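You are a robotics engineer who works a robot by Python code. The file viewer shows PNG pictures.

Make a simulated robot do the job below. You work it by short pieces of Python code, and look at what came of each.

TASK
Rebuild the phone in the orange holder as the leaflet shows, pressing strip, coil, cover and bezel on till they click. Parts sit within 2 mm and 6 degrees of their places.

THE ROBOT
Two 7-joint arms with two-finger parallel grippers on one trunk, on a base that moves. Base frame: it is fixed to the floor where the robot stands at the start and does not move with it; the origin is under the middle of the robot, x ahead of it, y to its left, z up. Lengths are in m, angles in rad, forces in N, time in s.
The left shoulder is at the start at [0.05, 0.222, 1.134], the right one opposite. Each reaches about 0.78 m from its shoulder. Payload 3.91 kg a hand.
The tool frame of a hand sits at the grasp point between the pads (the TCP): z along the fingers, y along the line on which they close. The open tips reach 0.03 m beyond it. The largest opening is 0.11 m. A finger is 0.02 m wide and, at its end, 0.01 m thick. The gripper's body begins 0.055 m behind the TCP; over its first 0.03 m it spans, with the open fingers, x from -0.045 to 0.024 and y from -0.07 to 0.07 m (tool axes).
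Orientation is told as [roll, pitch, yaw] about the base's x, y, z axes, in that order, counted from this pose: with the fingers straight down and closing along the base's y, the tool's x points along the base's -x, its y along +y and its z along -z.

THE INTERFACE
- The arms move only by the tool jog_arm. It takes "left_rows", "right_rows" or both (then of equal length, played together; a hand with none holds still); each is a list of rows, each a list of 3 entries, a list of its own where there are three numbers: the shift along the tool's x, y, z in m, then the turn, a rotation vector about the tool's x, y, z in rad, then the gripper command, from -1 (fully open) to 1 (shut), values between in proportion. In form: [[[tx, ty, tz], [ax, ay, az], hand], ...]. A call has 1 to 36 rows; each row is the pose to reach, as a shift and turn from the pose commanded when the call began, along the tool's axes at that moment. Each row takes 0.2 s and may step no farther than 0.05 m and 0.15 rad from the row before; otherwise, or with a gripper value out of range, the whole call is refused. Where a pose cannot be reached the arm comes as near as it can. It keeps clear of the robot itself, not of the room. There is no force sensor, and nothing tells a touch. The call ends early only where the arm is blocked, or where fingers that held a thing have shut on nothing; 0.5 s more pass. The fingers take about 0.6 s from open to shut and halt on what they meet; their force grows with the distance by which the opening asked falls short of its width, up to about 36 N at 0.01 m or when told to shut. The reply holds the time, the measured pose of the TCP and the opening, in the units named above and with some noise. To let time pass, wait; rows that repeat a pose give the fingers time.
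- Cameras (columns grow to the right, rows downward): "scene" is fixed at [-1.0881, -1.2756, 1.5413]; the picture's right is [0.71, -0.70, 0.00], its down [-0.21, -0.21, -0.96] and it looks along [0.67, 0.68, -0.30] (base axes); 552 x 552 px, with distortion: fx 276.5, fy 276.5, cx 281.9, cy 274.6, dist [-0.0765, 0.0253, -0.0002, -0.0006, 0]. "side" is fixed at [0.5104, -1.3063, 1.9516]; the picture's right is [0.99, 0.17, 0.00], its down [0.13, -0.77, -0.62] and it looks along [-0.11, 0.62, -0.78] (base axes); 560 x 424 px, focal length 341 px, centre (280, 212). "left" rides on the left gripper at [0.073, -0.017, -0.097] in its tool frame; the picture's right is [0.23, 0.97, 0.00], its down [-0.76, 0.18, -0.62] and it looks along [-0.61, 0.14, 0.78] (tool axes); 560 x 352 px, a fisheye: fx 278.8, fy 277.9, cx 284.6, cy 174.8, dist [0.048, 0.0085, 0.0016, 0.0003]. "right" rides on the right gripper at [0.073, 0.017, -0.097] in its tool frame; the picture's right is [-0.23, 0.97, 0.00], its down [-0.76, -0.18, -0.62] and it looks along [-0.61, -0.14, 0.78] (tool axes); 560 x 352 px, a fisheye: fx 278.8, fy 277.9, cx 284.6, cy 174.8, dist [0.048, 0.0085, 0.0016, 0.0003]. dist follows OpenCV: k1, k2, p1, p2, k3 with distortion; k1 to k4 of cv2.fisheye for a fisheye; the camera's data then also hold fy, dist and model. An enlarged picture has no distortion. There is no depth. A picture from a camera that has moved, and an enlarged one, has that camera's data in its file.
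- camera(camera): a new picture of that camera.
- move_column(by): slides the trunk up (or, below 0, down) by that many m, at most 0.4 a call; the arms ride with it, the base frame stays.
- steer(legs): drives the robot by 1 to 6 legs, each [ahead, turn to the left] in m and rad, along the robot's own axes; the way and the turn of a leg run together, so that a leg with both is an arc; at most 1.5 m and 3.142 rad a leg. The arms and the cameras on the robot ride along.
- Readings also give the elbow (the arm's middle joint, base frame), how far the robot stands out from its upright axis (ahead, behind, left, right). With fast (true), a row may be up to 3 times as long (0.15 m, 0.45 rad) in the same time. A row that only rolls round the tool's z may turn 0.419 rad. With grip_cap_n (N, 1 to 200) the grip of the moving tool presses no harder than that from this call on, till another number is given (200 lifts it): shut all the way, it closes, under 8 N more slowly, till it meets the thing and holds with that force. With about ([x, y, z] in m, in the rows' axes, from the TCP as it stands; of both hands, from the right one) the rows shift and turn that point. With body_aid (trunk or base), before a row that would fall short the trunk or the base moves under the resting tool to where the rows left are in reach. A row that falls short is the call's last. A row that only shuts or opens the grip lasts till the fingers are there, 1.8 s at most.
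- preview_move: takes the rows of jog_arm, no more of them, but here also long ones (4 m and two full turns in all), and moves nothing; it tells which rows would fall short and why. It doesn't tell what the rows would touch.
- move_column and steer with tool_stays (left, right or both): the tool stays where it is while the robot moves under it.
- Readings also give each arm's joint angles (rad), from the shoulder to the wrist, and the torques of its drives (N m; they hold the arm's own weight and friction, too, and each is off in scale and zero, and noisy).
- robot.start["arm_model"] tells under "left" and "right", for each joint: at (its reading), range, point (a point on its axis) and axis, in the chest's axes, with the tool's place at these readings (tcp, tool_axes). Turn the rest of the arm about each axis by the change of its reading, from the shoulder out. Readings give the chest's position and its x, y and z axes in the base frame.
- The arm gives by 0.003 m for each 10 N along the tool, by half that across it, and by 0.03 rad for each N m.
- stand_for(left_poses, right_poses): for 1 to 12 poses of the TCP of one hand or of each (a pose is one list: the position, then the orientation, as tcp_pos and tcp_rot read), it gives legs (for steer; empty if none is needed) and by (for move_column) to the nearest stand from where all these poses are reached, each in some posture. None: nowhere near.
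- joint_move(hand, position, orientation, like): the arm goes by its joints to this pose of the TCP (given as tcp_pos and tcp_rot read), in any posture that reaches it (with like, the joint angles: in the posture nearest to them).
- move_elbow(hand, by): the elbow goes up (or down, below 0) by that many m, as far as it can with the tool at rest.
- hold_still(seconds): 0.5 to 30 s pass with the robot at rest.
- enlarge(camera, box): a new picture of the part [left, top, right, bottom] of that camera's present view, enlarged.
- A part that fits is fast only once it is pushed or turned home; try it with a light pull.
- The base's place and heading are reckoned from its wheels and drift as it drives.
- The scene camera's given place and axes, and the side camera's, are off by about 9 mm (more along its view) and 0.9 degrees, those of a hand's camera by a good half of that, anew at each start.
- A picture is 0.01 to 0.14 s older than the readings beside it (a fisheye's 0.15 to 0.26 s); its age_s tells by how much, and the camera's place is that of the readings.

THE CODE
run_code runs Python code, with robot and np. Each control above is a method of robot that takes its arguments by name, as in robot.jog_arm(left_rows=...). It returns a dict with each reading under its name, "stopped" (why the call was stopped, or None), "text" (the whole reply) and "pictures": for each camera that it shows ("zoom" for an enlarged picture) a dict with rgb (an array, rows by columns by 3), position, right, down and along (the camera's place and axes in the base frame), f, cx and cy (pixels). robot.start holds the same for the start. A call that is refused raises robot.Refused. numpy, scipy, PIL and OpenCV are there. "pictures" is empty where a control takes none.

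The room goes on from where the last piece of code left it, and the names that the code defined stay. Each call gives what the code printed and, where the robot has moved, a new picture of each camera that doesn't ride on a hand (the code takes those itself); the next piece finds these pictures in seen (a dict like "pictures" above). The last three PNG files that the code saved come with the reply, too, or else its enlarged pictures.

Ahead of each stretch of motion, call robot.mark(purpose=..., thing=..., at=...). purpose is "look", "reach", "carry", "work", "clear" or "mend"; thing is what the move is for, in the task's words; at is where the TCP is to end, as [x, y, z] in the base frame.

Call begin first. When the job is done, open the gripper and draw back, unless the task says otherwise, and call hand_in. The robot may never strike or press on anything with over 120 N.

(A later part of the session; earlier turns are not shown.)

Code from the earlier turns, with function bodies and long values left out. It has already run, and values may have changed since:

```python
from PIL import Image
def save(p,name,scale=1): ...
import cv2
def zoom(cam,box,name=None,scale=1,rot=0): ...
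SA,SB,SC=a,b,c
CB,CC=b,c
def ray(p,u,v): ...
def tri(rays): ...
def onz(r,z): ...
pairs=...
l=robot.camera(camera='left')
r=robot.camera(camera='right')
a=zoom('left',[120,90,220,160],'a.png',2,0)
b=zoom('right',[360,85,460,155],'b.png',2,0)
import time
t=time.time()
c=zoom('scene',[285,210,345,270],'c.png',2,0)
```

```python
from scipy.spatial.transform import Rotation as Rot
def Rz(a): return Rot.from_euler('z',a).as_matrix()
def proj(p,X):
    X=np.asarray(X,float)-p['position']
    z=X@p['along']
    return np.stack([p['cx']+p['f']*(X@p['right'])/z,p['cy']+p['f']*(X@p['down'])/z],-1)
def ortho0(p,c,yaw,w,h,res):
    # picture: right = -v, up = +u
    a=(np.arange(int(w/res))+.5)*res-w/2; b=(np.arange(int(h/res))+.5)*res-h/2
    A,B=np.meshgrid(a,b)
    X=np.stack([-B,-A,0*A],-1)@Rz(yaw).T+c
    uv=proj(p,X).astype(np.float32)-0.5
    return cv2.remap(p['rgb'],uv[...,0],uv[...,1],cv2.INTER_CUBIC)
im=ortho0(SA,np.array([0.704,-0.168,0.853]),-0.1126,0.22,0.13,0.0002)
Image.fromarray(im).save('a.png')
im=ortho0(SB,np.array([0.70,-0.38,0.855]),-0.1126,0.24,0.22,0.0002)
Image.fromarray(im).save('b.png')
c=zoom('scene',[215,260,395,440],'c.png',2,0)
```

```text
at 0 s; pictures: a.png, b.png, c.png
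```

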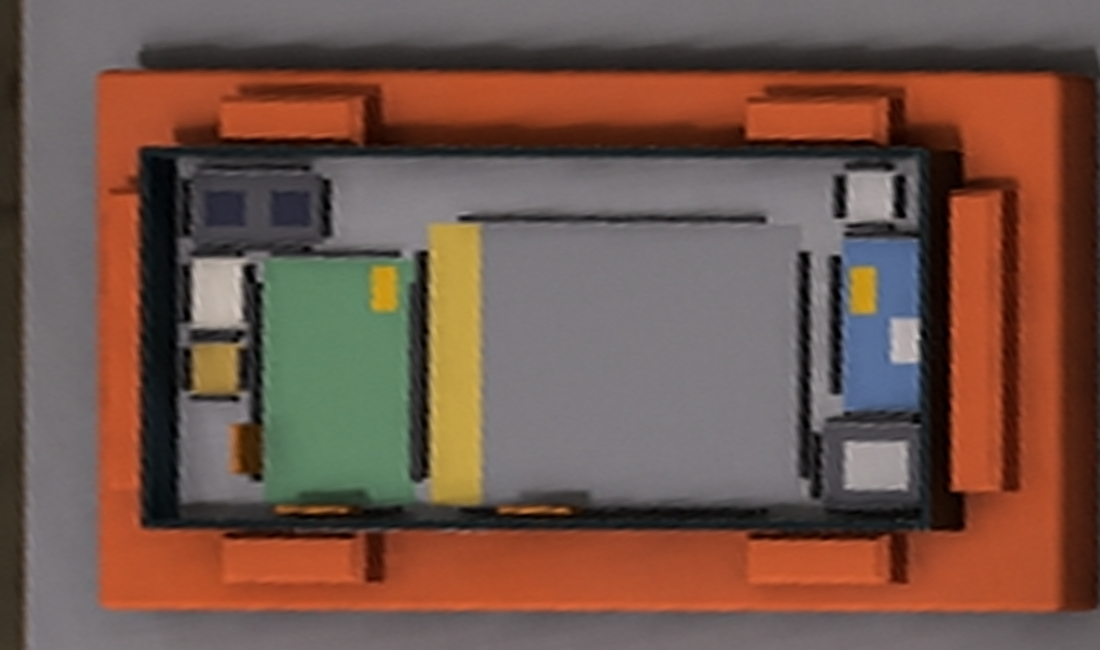

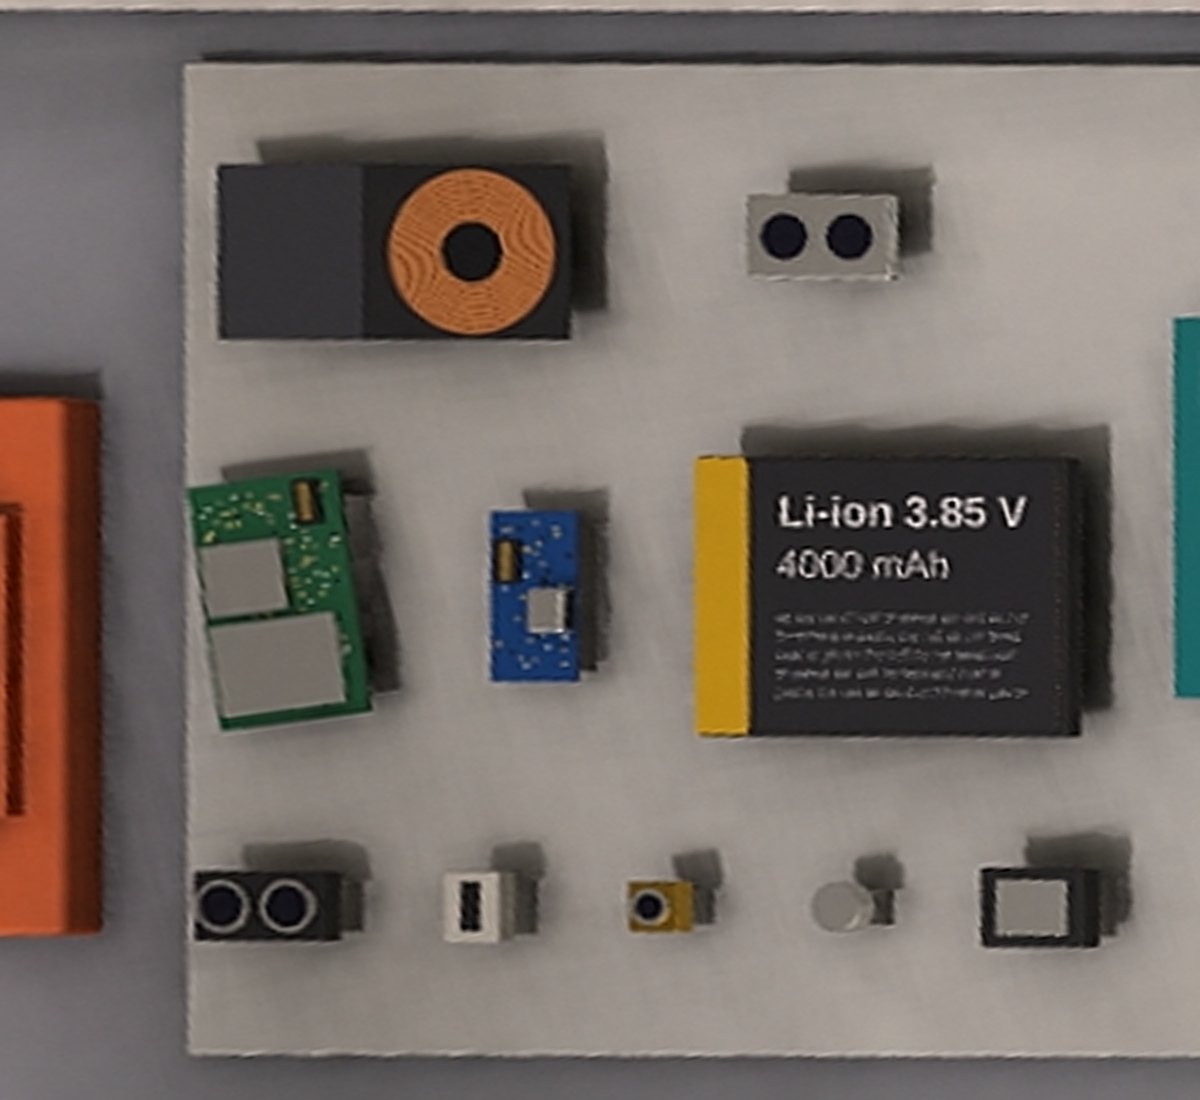

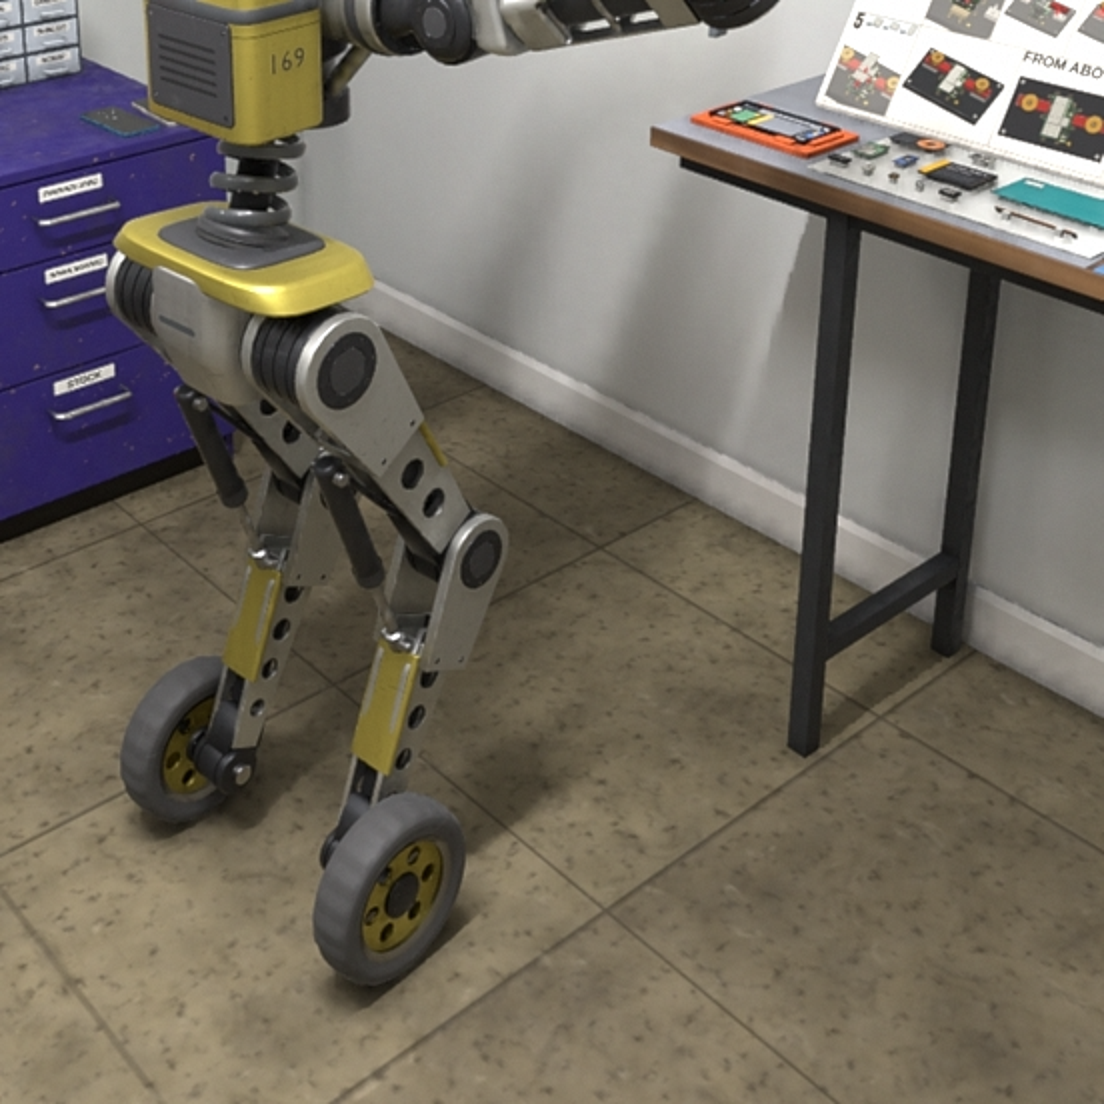

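```python
robot.mark(purpose='reach',thing='phone parts on the bench',at=[0.50,-0.367,1.127])
st=robot.steer(legs=[[0.29,-0.14]])
print(st['text'])
l=robot.camera(camera='left'); r=robot.camera(camera='right')
save(l['pictures']['left'],'a.png',2); save(r['pictures']['right'],'b.png',2)
```

```text
t: 2.2
left_tcp_pos: [0.6832, -0.0802, 1.1288]
left_tcp_rot: [-0.001, 0.001, -0.124]
left_grip_width: 0.1098
left_joint angles: [1.941, 0.183, -1.421, 1.466, 1.92, -1.813, 1.354]
left_joint torques: [14.71, 1.23, 6.84, -0.29, -0.01, -0.02, -0.1]
left_elbow: [0.6364, 0.193, 1.2395]
right_tcp_pos: [0.4963, -0.3624, 1.1258]
right_tcp_rot: [0.001, 0.0, -0.128]
right_grip_width: 0.11
right_joint angles: [0.042, 1.829, 0.6, 2.25, -0.942, 1.868, -2.29]
right_joint torques: [5.83, 7.62, 2.94, -3.96, 0.01, 0.01, 0.0]
right_elbow: [0.2827, -0.5295, 1.2218]
trunk travel left (down, up): [-0.376, 0.107]
robot x, y, heading: [0.281, -0.0179, -0.129]
stands out: [0.449, 0.293, 0.317, 0.577]
chest position: [0.2841, -0.0184, 1.1337]
chest axes: [[0.9921, -0.1258, -0.0003], [0.1258, 0.9921, 0.0001], [0.0003, -0.0001, 1.0]]
at 2 s; pictures: scene, side, a.png, b.png
```

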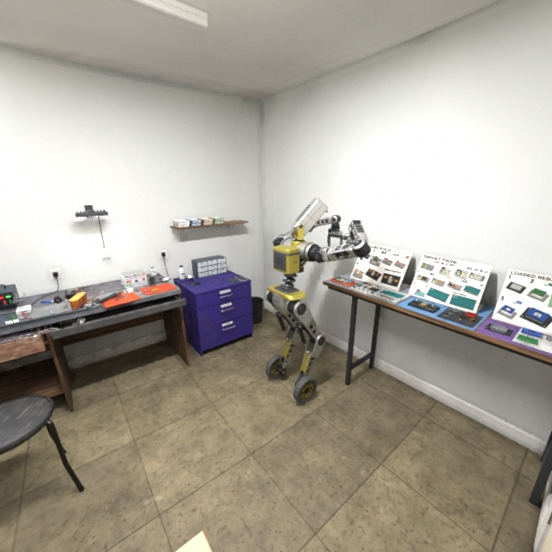

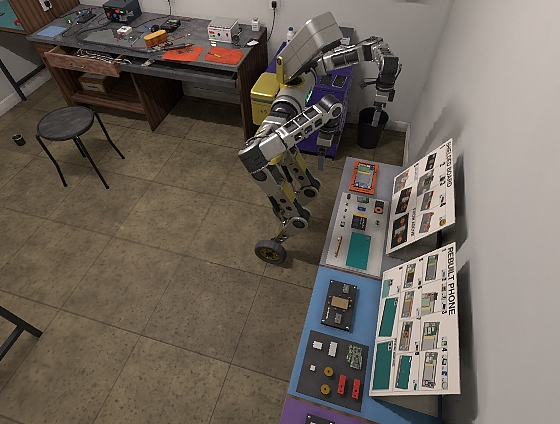

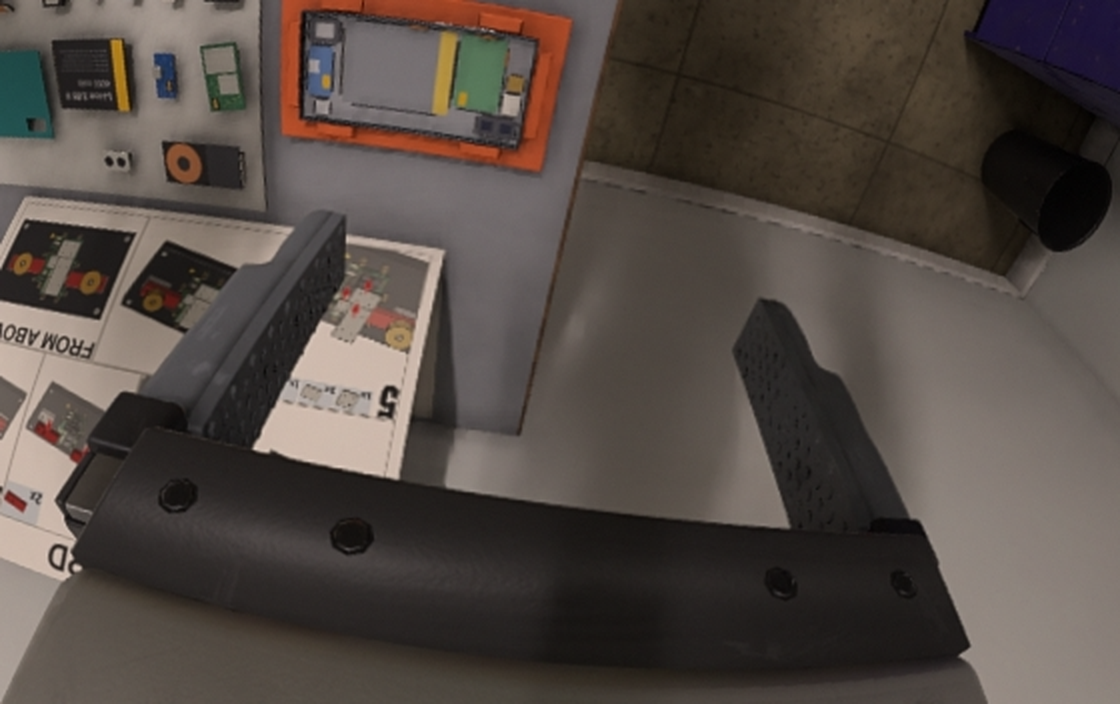

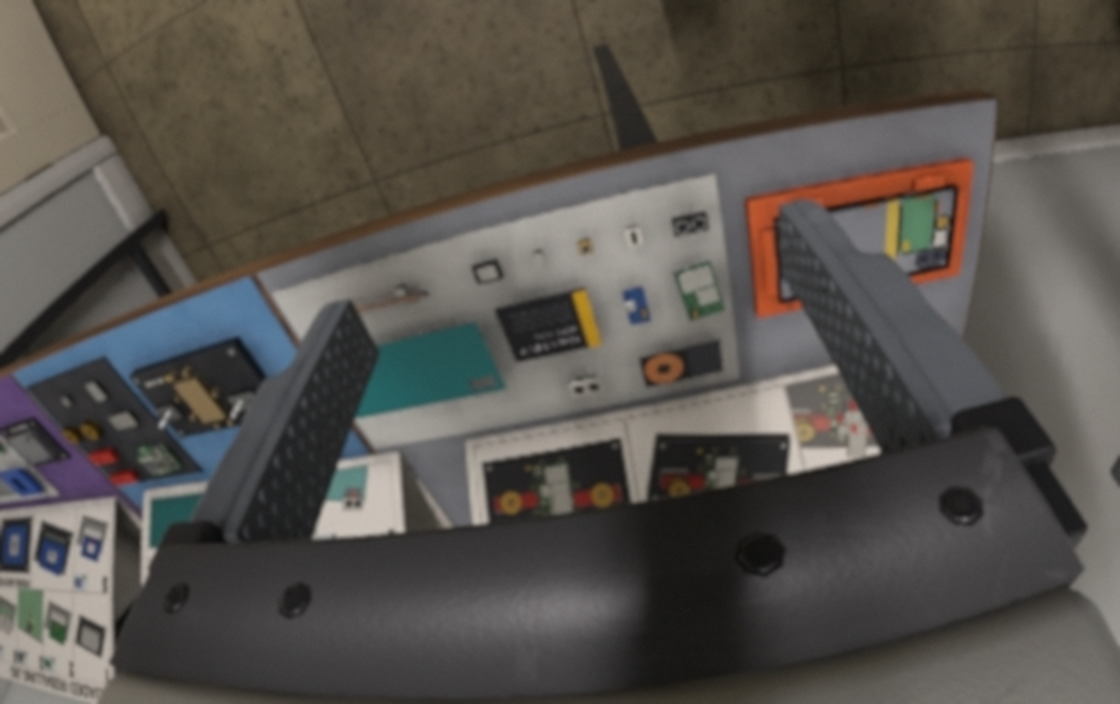

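```python
import pickle,os
from scipy.optimize import least_squares
from scipy import ndimage as ndi
YAW0=-0.1126
RT=Rz(YAW0)   # table frame -> base ; table coords in mm
def toT(x): return (np.asarray(x,float)@RT)*1000
def toB(x): return (RT@np.asarray(x,float))/1000
R0=np.diag([-1.,1,-1])
def toolR(rpy): return Rot.from_euler('xyz',rpy).as_matrix()@R0
KD=[0.048,0.0085,0.0016,0.0003]
def rawpix(cam,d):
    d=np.asarray(d,float)
    if cam in('left','right'):
        r=np.hypot(d[...,0],d[...,1])+1e-12; th=np.arctan2(r,d[...,2])
        td=th*(1+KD[0]*th**2+KD[1]*th**4+KD[2]*th**6+KD[3]*th**8)
        return np.stack([284.6+278.8*td*d[...,0]/r,174.8+277.9*td*d[...,1]/r],-1)
    x=d[...,0]/d[...,2];y=d[...,1]/d[...,2]
    if cam=='side': return np.stack([280+340.6*x,212+340.6*y],-1)
    r2=x*x+y*y;k=1-0.0765*r2+0.0253*r2*r2
    return np.stack([281.9+276.5*x*k,274.6+276.5*y*k],-1)
SZ={'left':(560,352),'right':(560,352),'side':(560,424),'scene':(552,552)}
class View:
    pass
V={}
def grab(cam,name,region=None,step=70):
    v=View(); v.cam=cam; v.name=name; v.tiles=[]
    if region is None:
        region={'left':[0,0,560,280],'right':[0,0,560,280],'side':[320,150,390,285],'scene':[320,262,412,312]}[cam]
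    W,H=SZ[cam]
    nx=max(1,int(np.ceil((region[2]-region[0])/step-1e-6))); ny=max(1,int(np.ceil((region[3]-region[1])/step-1e-6)))
    xs=np.linspace(region[0],region[2],nx+1); ys=np.linspace(region[1],region[3],ny+1)
    for i in range(nx):
        for j in range(ny):
            v.tiles.append(zoom(cam,[max(0,xs[i]-1),max(0,ys[j]-1),min(W,xs[i+1]+1),min(H,ys[j+1]+1)]))
    p=v.tiles[0]
    R=RT.T@np.stack([p['right'],p['down'],p['along']],1)
    U,_,Vt=np.linalg.svd(R); v.R0=U@Vt; v.C0=toT(p['position'])
    v.R=v.R0.copy(); v.C=v.C0.copy()
    if cam in('left','right'):
        v.tp=toT(st[cam+'_tcp_pos']); v.tR=RT.T@toolR(st[cam+'_tcp_rot']); v.w=st[cam+'_grip_width']*1000
    V[name]=v
    return v
def sample(v,d):
    # d: (...,3) directions in the camera frame
    sh=d.shape[:-1]; d=d.reshape(-1,3)
    ok=d[:,2]>1e-6
    z=np.where(ok,d[:,2],1); x=d[:,0]/z; y=d[:,1]/z
    best=np.full(len(d),0.0); idx=np.full(len(d),-1)
    for k,p in enumerate(v.tiles):
        h,w=p['rgb'].shape[:2]
        a=p['cx']+p['f']*x; b=p['cy']+p['f']*y
        m=np.minimum(np.minimum(a,w-a),np.minimum(b,h-b))-0.5
        s=ok&(m>best); best[s]=m[s]; idx[s]=k
    out=np.full((len(d),3),np.nan,np.float32)
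    for k,p in enumerate(v.tiles):
        s=np.nonzero(idx==k)[0]
        if len(s)==0: continue
        n=len(s); N=int(np.ceil(n/1000))*1000
        a=np.zeros(N,np.float32);b=np.zeros(N,np.float32)
        a[:n]=p['cx']+p['f']*x[s]-.5; b[:n]=p['cy']+p['f']*y[s]-.5
        o=cv2.remap(p['rgb'].astype(np.float32),a.reshape(-1,1000),b.reshape(-1,1000),cv2.INTER_CUBIC,borderMode=cv2.BORDER_REPLICATE)
        out[s]=o.reshape(-1,3)[:n]
    return out.reshape(sh+(3,))
def u8(im,gamma=1.0):
    im=np.clip(np.nan_to_num(im),0,255)
    if gamma!=1: im=255*(im/255)**gamma
    return np.ascontiguousarray(im.astype(np.uint8))
def ortho(v,c,w,h,res,gamma=0.8,ticks=10):
    a=(np.arange(int(round(w/res)))+.5)*res-w/2; b=(np.arange(int(round(h/res)))+.5)*res-h/2
    A,B=np.meshgrid(a,b)
    X=np.stack([-B,-A,0*A],-1)+np.asarray(c,float)
    im=u8(sample(v,(X-v.C)@v.R),gamma)
    if ticks:
        for t in np.arange(np.ceil((c[1]-w/2)/ticks)*ticks,c[1]+w/2,ticks):
            x=int((c[1]-t+w/2)/res); cv2.line(im,(x,0),(x,8),(255,255,0),1); cv2.putText(im,'%g'%t,(x-14,20),0,0.35,(255,255,0),1,cv2.LINE_AA)
        for t in np.arange(np.ceil((c[0]-h/2)/ticks)*ticks,c[0]+h/2,ticks):
            y=int((c[0]-t+h/2)/res); cv2.line(im,(0,y),(8,y),(255,255,0),1); cv2.putText(im,'%g'%t,(10,y+4),0,0.35,(255,255,0),1,cv2.LINE_AA)
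    return im
class Virt:
    # a virtual pinhole picture aimed at X, span mm wide there, world-up upright
    def __init__(s,v,X,span,W=1000,H=700,gamma=0.8,up=(0,0,1)):
        s.v=v; d=(np.asarray(X,float)-v.C); D=np.linalg.norm(d); z=d/D
        x=np.cross(z,np.array(up,float)); x/=np.linalg.norm(x); y=np.cross(z,x)
        s.Q=v.R.T@np.stack([x,y,z],1); s.f=W*D/span; s.W=W; s.H=H
        A,B=np.meshgrid(np.arange(W)+.5,np.arange(H)+.5)
        s.im=u8(sample(v,s.dirs(A,B)),gamma)
    def dirs(s,a,b):
        a=np.asarray(a,float);b=np.asarray(b,float)
        d=np.stack([(a-s.W/2)/s.f,(b-s.H/2)/s.f,np.ones_like(a)],-1)@s.Q.T
        return d/np.linalg.norm(d,axis=-1,keepdims=True)
    def ray(s,a,b): return s.v.C,s.v.R@s.dirs(a,b)
    def proj(s,X):
        d=(np.asarray(X,float)-s.v.C)@s.v.R@s.Q
        return np.stack([s.W/2+s.f*d[...,0]/d[...,2],s.H/2+s.f*d[...,1]/d[...,2]],-1)
    def line(s,A,B,col=(0,255,0)):
        a,b=np.round((s.proj([A,B])-.5)*16).astype(int)
        cv2.line(s.im,tuple(map(int,a)),tuple(map(int,b)),col,1,cv2.LINE_AA,4)
def put(im,name): Image.fromarray(im).save(name)
t=time.time()
grab('left','L0');grab('right','R0');grab('side','S0');grab('scene','C0')
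print(time.time()-t,[round(p['f']) for p in V['L0'].tiles])
put(ortho(V['L0'],[714,-84,853],215,125,0.15),'a.png')
put(ortho(V['R0'],[735,-300,855],240,220,0.2),'b.png')
put(Virt(V['R0'],[670,-470,853],140,1200,600).im,'c.png')
```

```text
48.23005199432373 [733, 904, 1030, 903, 1125, 1326, 1469, 1325, 1471, 1736, 1868, 1734, 1660, 1971, 2089, 1971, 1680, 1986, 2089, 1986, 1501, 1783, 1911, 1780, 1179, 1384, 1529, 1382, 783, 960, 1091, 960]
at 2 s; pictures: a.png, b.png, c.png
```

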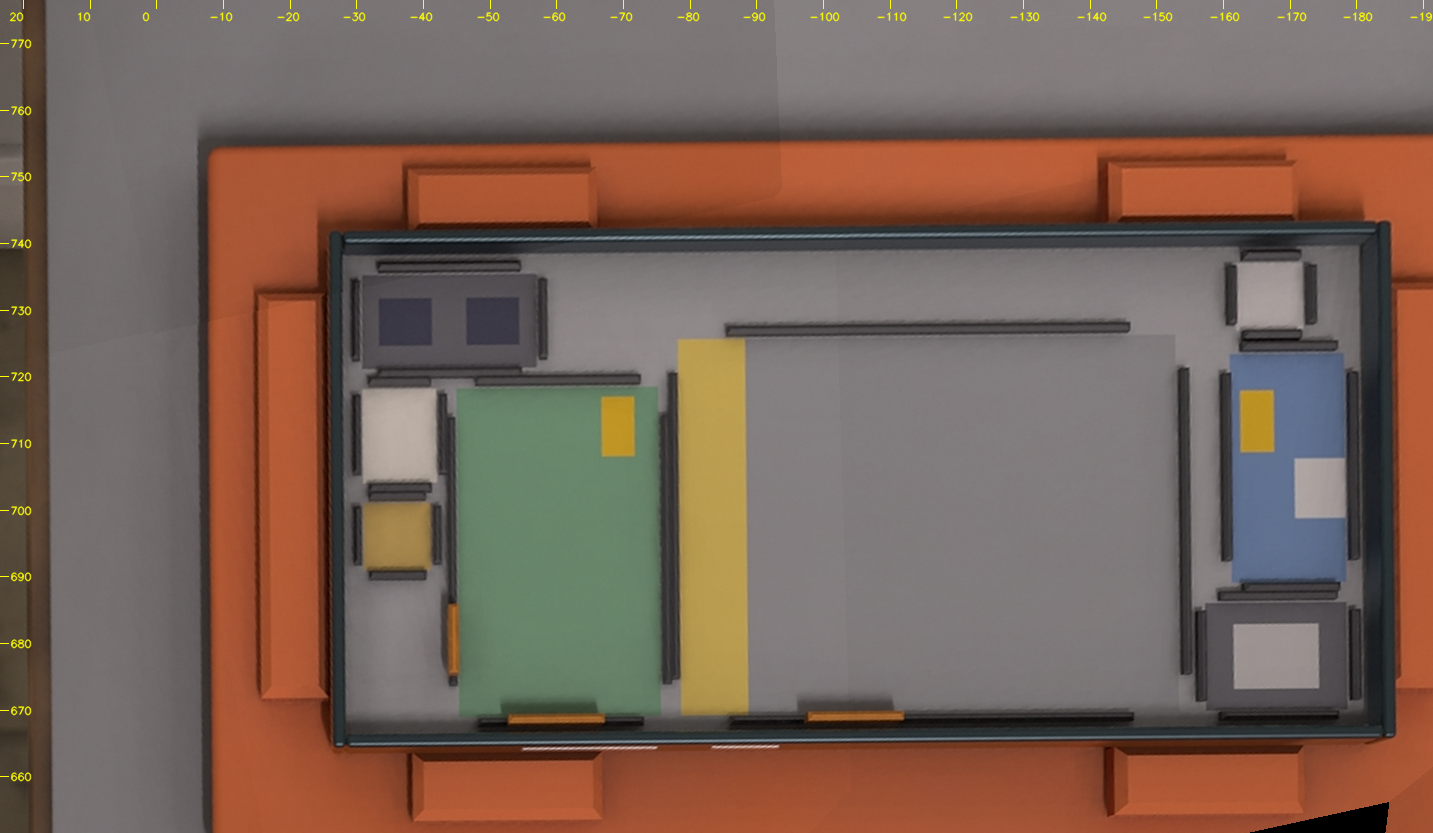

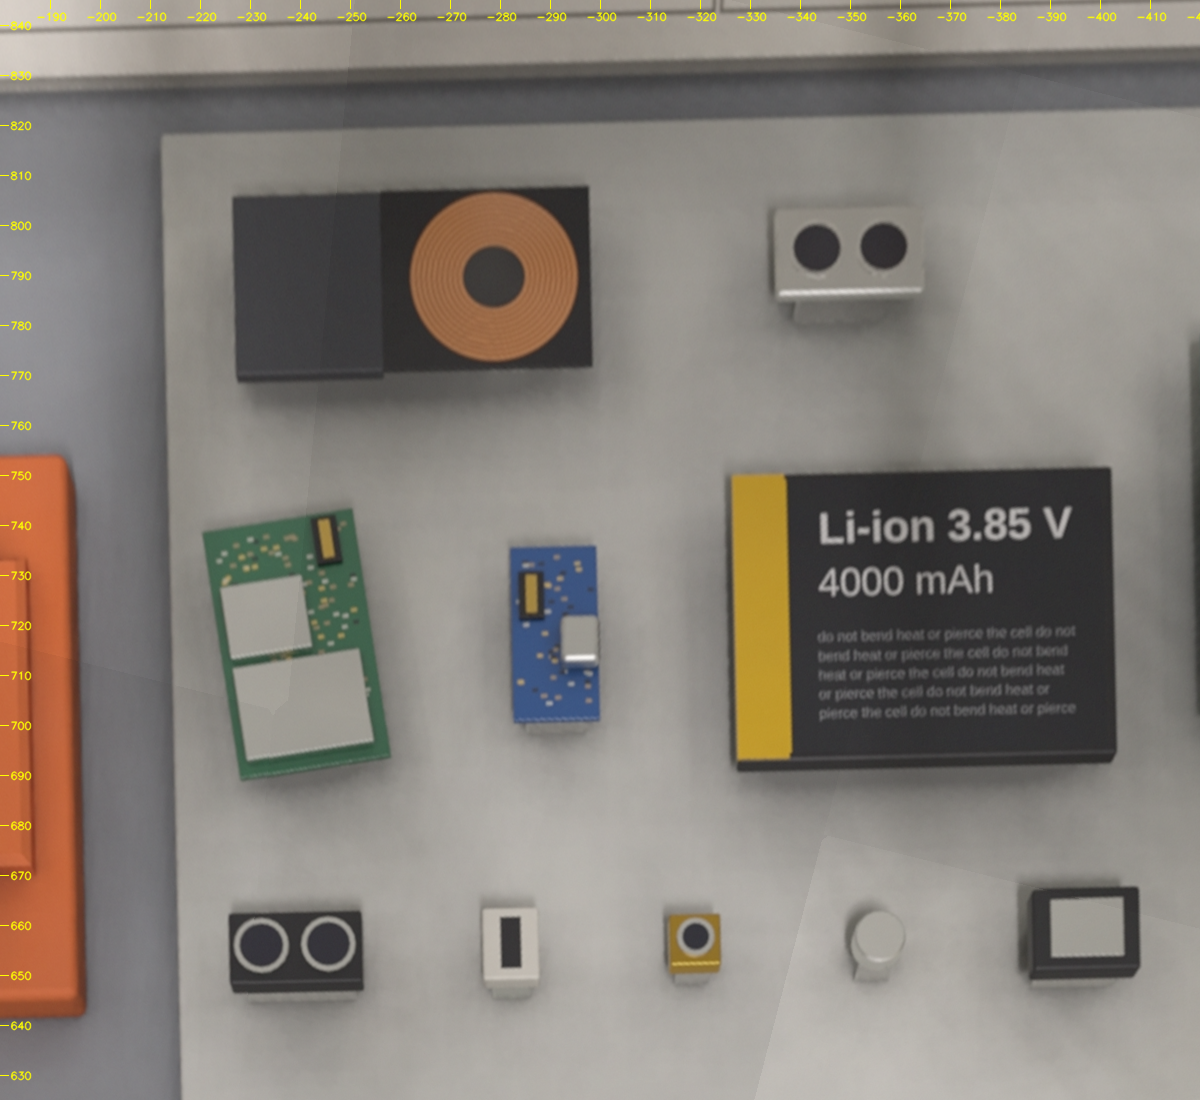

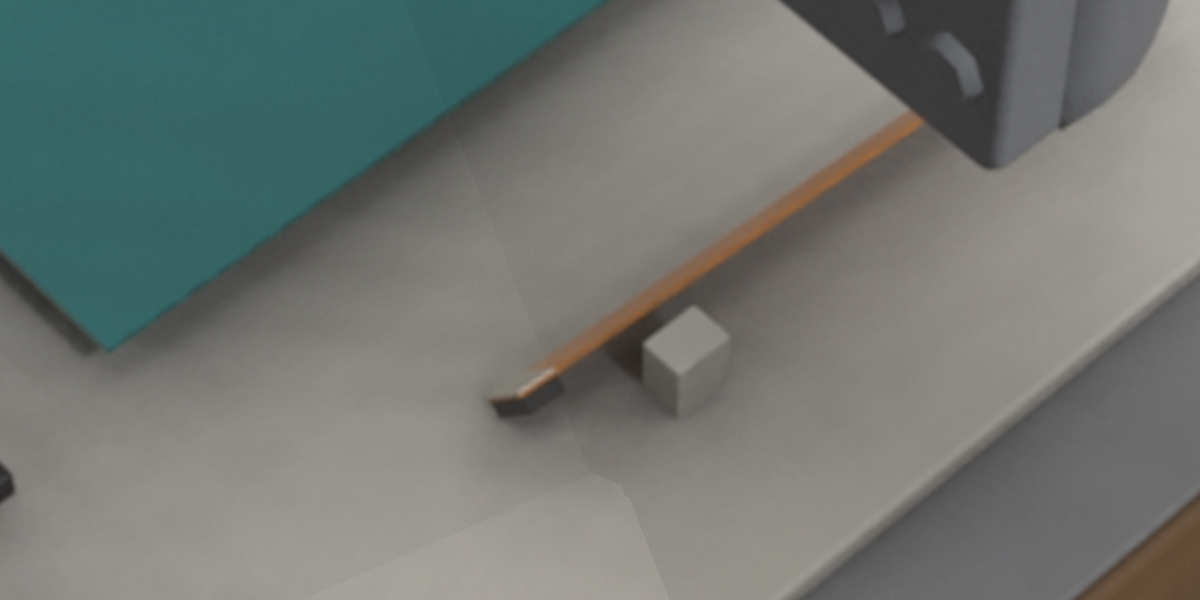

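```python
from scipy.spatial.transform import Slerp
def TR(yaw,tilt=0.,roll=0.):
    # degrees, table frame. tilt>0: fingers lean away from the hand's camera ; roll about tool x
    return Rz(np.radians(yaw))@Rot.from_euler('y',-np.radians(tilt)).as_matrix()@R0@Rot.from_euler('x',np.radians(roll)).as_matrix()
TIP=np.array([0,0,30.])
def gcmd(w): return float(np.clip(1-2*w/110.,-1,1))
G={'left':110.,'right':110.}
def plan(p0,Ra,w0,pts,Rb=None,w1=None,vmax=45.,acc=18.,rspan=(0,1),wspan=(0,1),nmin=1,endslow=None):
    # p0 and pts are fingertip-centre points (table frame, mm); corners are rounded
    if Rb is None: Rb=Ra
    if w1 is None: w1=w0
    P=[np.asarray(p0,float)]+[np.asarray(p,float) for p in pts]
    D=[P[0]]
    for i in range(1,len(P)-1):
        a,b,c=P[i-1],P[i],P[i+1]
        la,lc=np.linalg.norm(a-b),np.linalg.norm(c-b)
        ra=min(la*(0.6 if i==1 else 0.5),45); rc=min(lc*(0.6 if i==len(P)-2 else 0.5),45)
        A=b+(a-b)/la*ra; C=b+(c-b)/lc*rc
        for t in np.linspace(0,1,15): D.append((1-t)**2*A+2*t*(1-t)*b+t*t*C)
    D.append(P[-1]); D=np.array(D)
    S=np.r_[0,np.cumsum(np.linalg.norm(np.diff(D,axis=0),axis=1))]; L=max(S[-1],1e-9)
    rv=Rot.from_matrix(Ra.T@Rb).as_rotvec()
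    n=max(nmin,int(np.ceil(1.5*L/vmax)),int(np.ceil(np.sqrt(6*L/acc))))
    while True:
        t=np.arange(1,n+1)/n; s=t*t*(3-2*t)
        X=np.stack([np.interp(s*L,S,D[:,k]) for k in range(3)],1)
        fr=np.clip((s-rspan[0])/(rspan[1]-rspan[0]),0,1); fw=np.clip((s-wspan[0])/(wspan[1]-wspan[0]),0,1)
        rows=[];tcp0=P[0]-Ra@TIP
        for x,a,b in zip(X,fr,fw):
            R=Ra@Rot.from_rotvec(rv*a).as_matrix()
            rows.append([list(map(float,Ra.T@(x-R@TIP-tcp0)/1000)),list(map(float,rv*a)),gcmd(w0+(w1-w0)*b)])
        T=np.array([[0,0,0]]+[r[0] for r in rows]);Q=np.array([[0,0,0]]+[r[1] for r in rows])
        if np.linalg.norm(np.diff(T,axis=0),axis=1).max()<0.049 and np.linalg.norm(np.diff(Q,axis=0),axis=1).max()<0.145: return rows
        n+=1
def rd(h):
    R=RT.T@toolR(st[h+'_tcp_rot']); return toT(st[h+'_tcp_pos'])+R@TIP,R
RL=TR(-75,40); tipL=np.array([590,235,1010.])+RL@(TIP-np.array([73,-17,-97.]))
print(tipL)
rr=plan(*rd('right'),110,[[655,-318,925]],TR(-90),26)
lr=plan(*rd('left'),110,[[665,90,1060],tipL],RL,110,nmin=len(rr))
rr=plan(*rd('right'),110,[[655,-318,925]],TR(-90),26,nmin=len(lr))
print(len(lr),len(rr))
print(robot.preview_move(left_rows=lr,right_rows=rr)['text'])
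```

```text
[642.0227 106.5317 959.6359]
17 17
every row is in reach
at 2 s; pictures: scene, side
```

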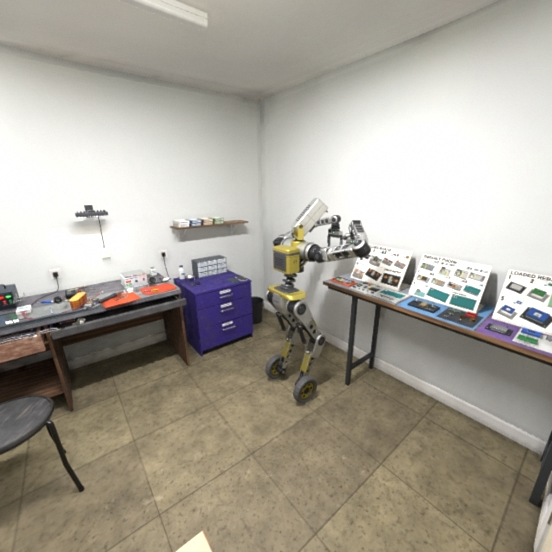

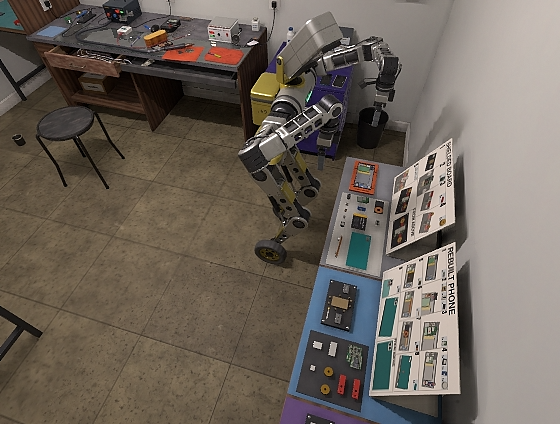

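```python
def tcpB(tip,R=None):
    R=TR(-90) if R is None else R
    return [round(float(x),4) for x in toB(np.asarray(tip,float)-R@TIP)]
robot.mark(purpose='reach',thing='front camera',at=tcpB([655,-318,853]))
st=robot.jog_arm(left_rows=lr,right_rows=rr); G['right']=26
print(st['text'])
time.sleep(1)
grab('left','L1');grab('right','R1')
l=robot.camera(camera='left'); r=robot.camera(camera='right')
save(l['pictures']['left'],'a.png',2); save(r['pictures']['right'],'b.png',2)
print([tuple(p['position']) for p in V['R1'].tiles][::6])
```

```text
t: 6.1
left_tcp_pos: [0.6467, 0.0523, 0.9817]
left_tcp_rot: [0.003, -0.7, -1.425]
left_grip_width: 0.1098
left_joint angles: [1.342, 1.168, -1.346, 2.33, 1.63, -0.951, -0.182]
left_joint torques: [10.0, 0.35, 6.81, 1.67, 0.16, 0.79, 0.07]
left_elbow: [0.5297, 0.4422, 1.1089]
right_tcp_pos: [0.6151, -0.3881, 0.9566]
right_tcp_rot: [0.0, -0.007, -1.683]
right_grip_width: 0.026
right_joint angles: [-0.56, 2.138, 0.356, 2.044, -1.248, 1.131, -0.925]
right_joint torques: [10.38, 6.83, 3.76, -2.68, 0.05, -0.04, -0.05]
right_elbow: [0.3789, -0.5057, 1.2652]
left joints allow a turn about the tool's z of: [2.793, -3.142]
right joints allow a turn about the tool's z of: [4.189, -2.094]
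trunk travel left (down, up): [-0.376, 0.107]
robot x, y, heading: [0.2863, -0.0176, -0.123]
stands out: [0.43, 0.293, 0.55, 0.544]
chest position: [0.2844, -0.0183, 1.1336]
chest axes: [[0.992, -0.1259, 0.0], [0.1259, 0.992, 0.0], [0.0, 0.0, 1.0]]
[(np.float64(0.6397), np.float64(-0.3171), np.float64(1.0536)), (np.float64(0.6397), np.float64(-0.3171), np.float64(1.0536)), (np.float64(0.6397), np.float64(-0.3171), np.float64(1.0536)), (np.float64(0.6397), np.float64(-0.3171), np.float64(1.0536)), (np.float64(0.6397), np.float64(-0.3171), np.float64(1.0536)), (np.float64(0.6397), np.float64(-0.3171), np.float64(1.0536))]
at 6 s; pictures: scene, side, a.png, b.png
```

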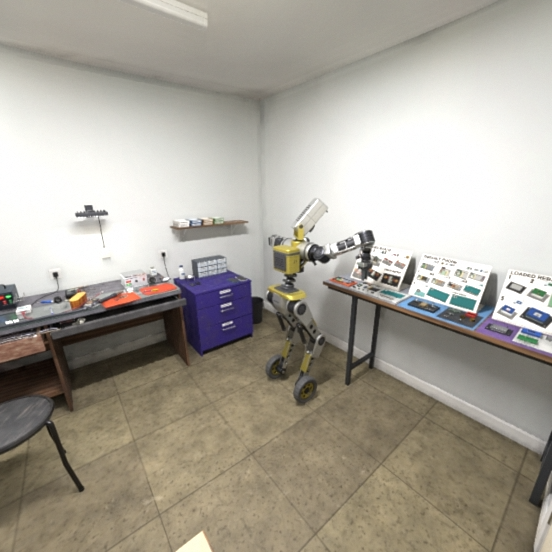

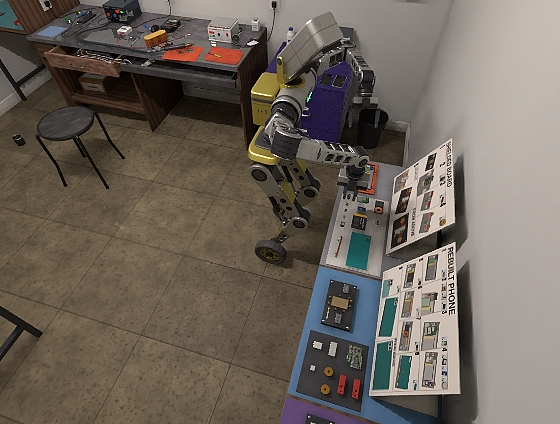

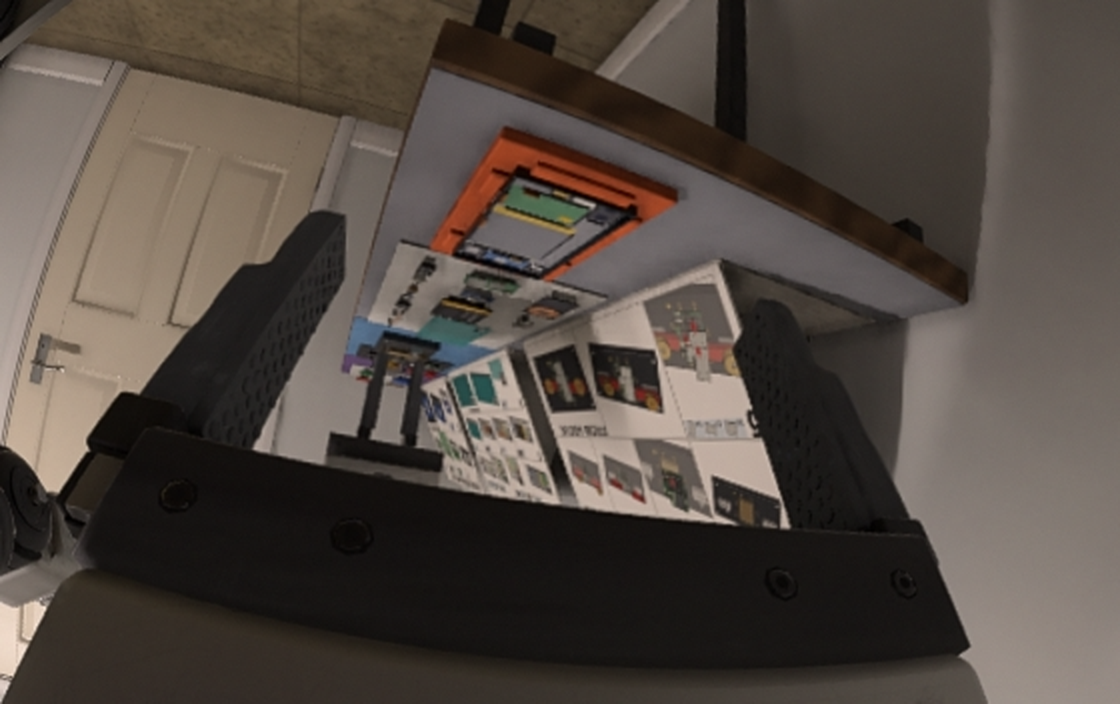

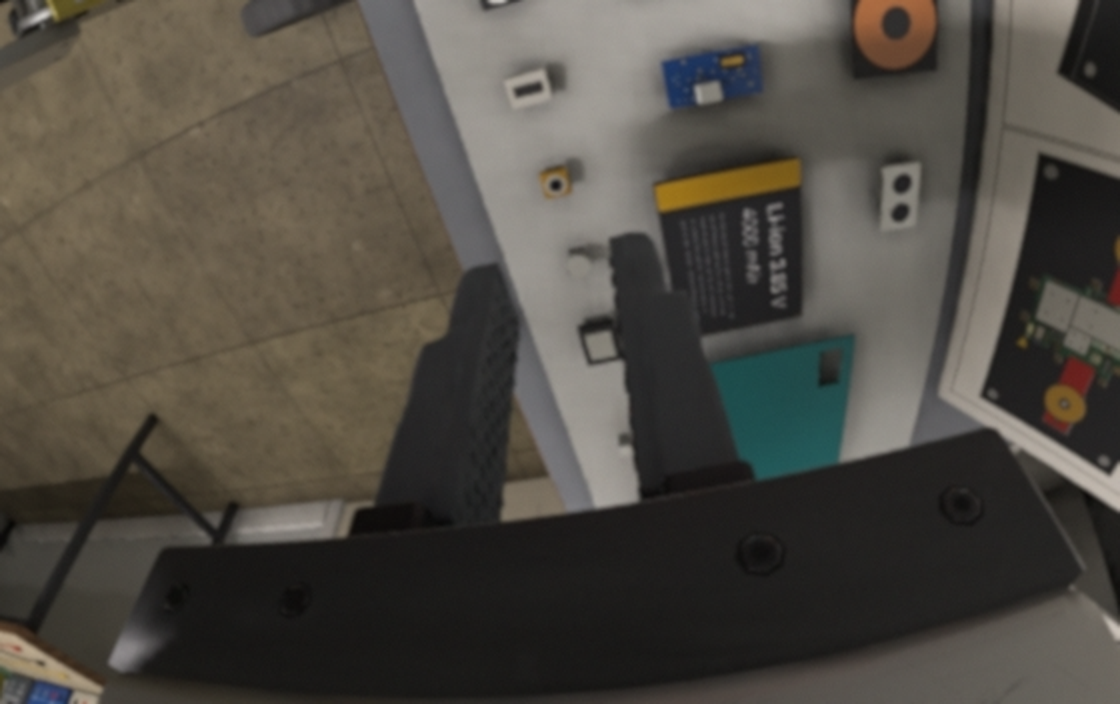

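```python
import copy
HE={}
for h,ns in(('left',['L0','L1']),('right',['R0','R1'])):
    Rs=[];Cs=[]
    for n in ns:
        v=V[n]; Rs.append(v.tR.T@v.R0); Cs.append(v.tR.T@(v.C0-v.tp)); print(n,Cs[-1],Rot.from_matrix(Rs[-1]).as_rotvec())
    HE[h]=(np.mean(Cs,0),Rot.from_matrix(Rs).mean().as_matrix())
HE0=copy.deepcopy(HE)
def tv(v):
    w=copy.copy(v); w.C,w.R=HE[v.cam]; return w
FV={}
for n in['R0','R1']:
    for s in(1,-1):
        FV[n,s]=Virt(tv(V[n]),[0,s*(V[n].w/2+2),25],36,700,700,0.6,up=(0,0,-1))
put(np.hstack([FV['R0',1].im,FV['R0',-1].im]),'a.png')
put(np.hstack([FV['R1',1].im,FV['R1',-1].im]),'b.png')
put(Virt(V['L1'],[705,-95,853],120,1300,800,0.7).im,'c.png')
```

```text
L0 [ 72.6138 -16.5929 -97.2109] [-0.569  -0.45    1.2893]
L1 [ 72.4894 -16.0351 -97.1914] [-0.5682 -0.4523  1.2883]
R0 [ 72.4575  19.4071 -98.3806] [-0.4796 -0.6031  1.7227]
R1 [ 72.6272  16.4956 -97.5108] [-0.4783 -0.6025  1.7234]
at 6 s; pictures: a.png, b.png, c.png
```

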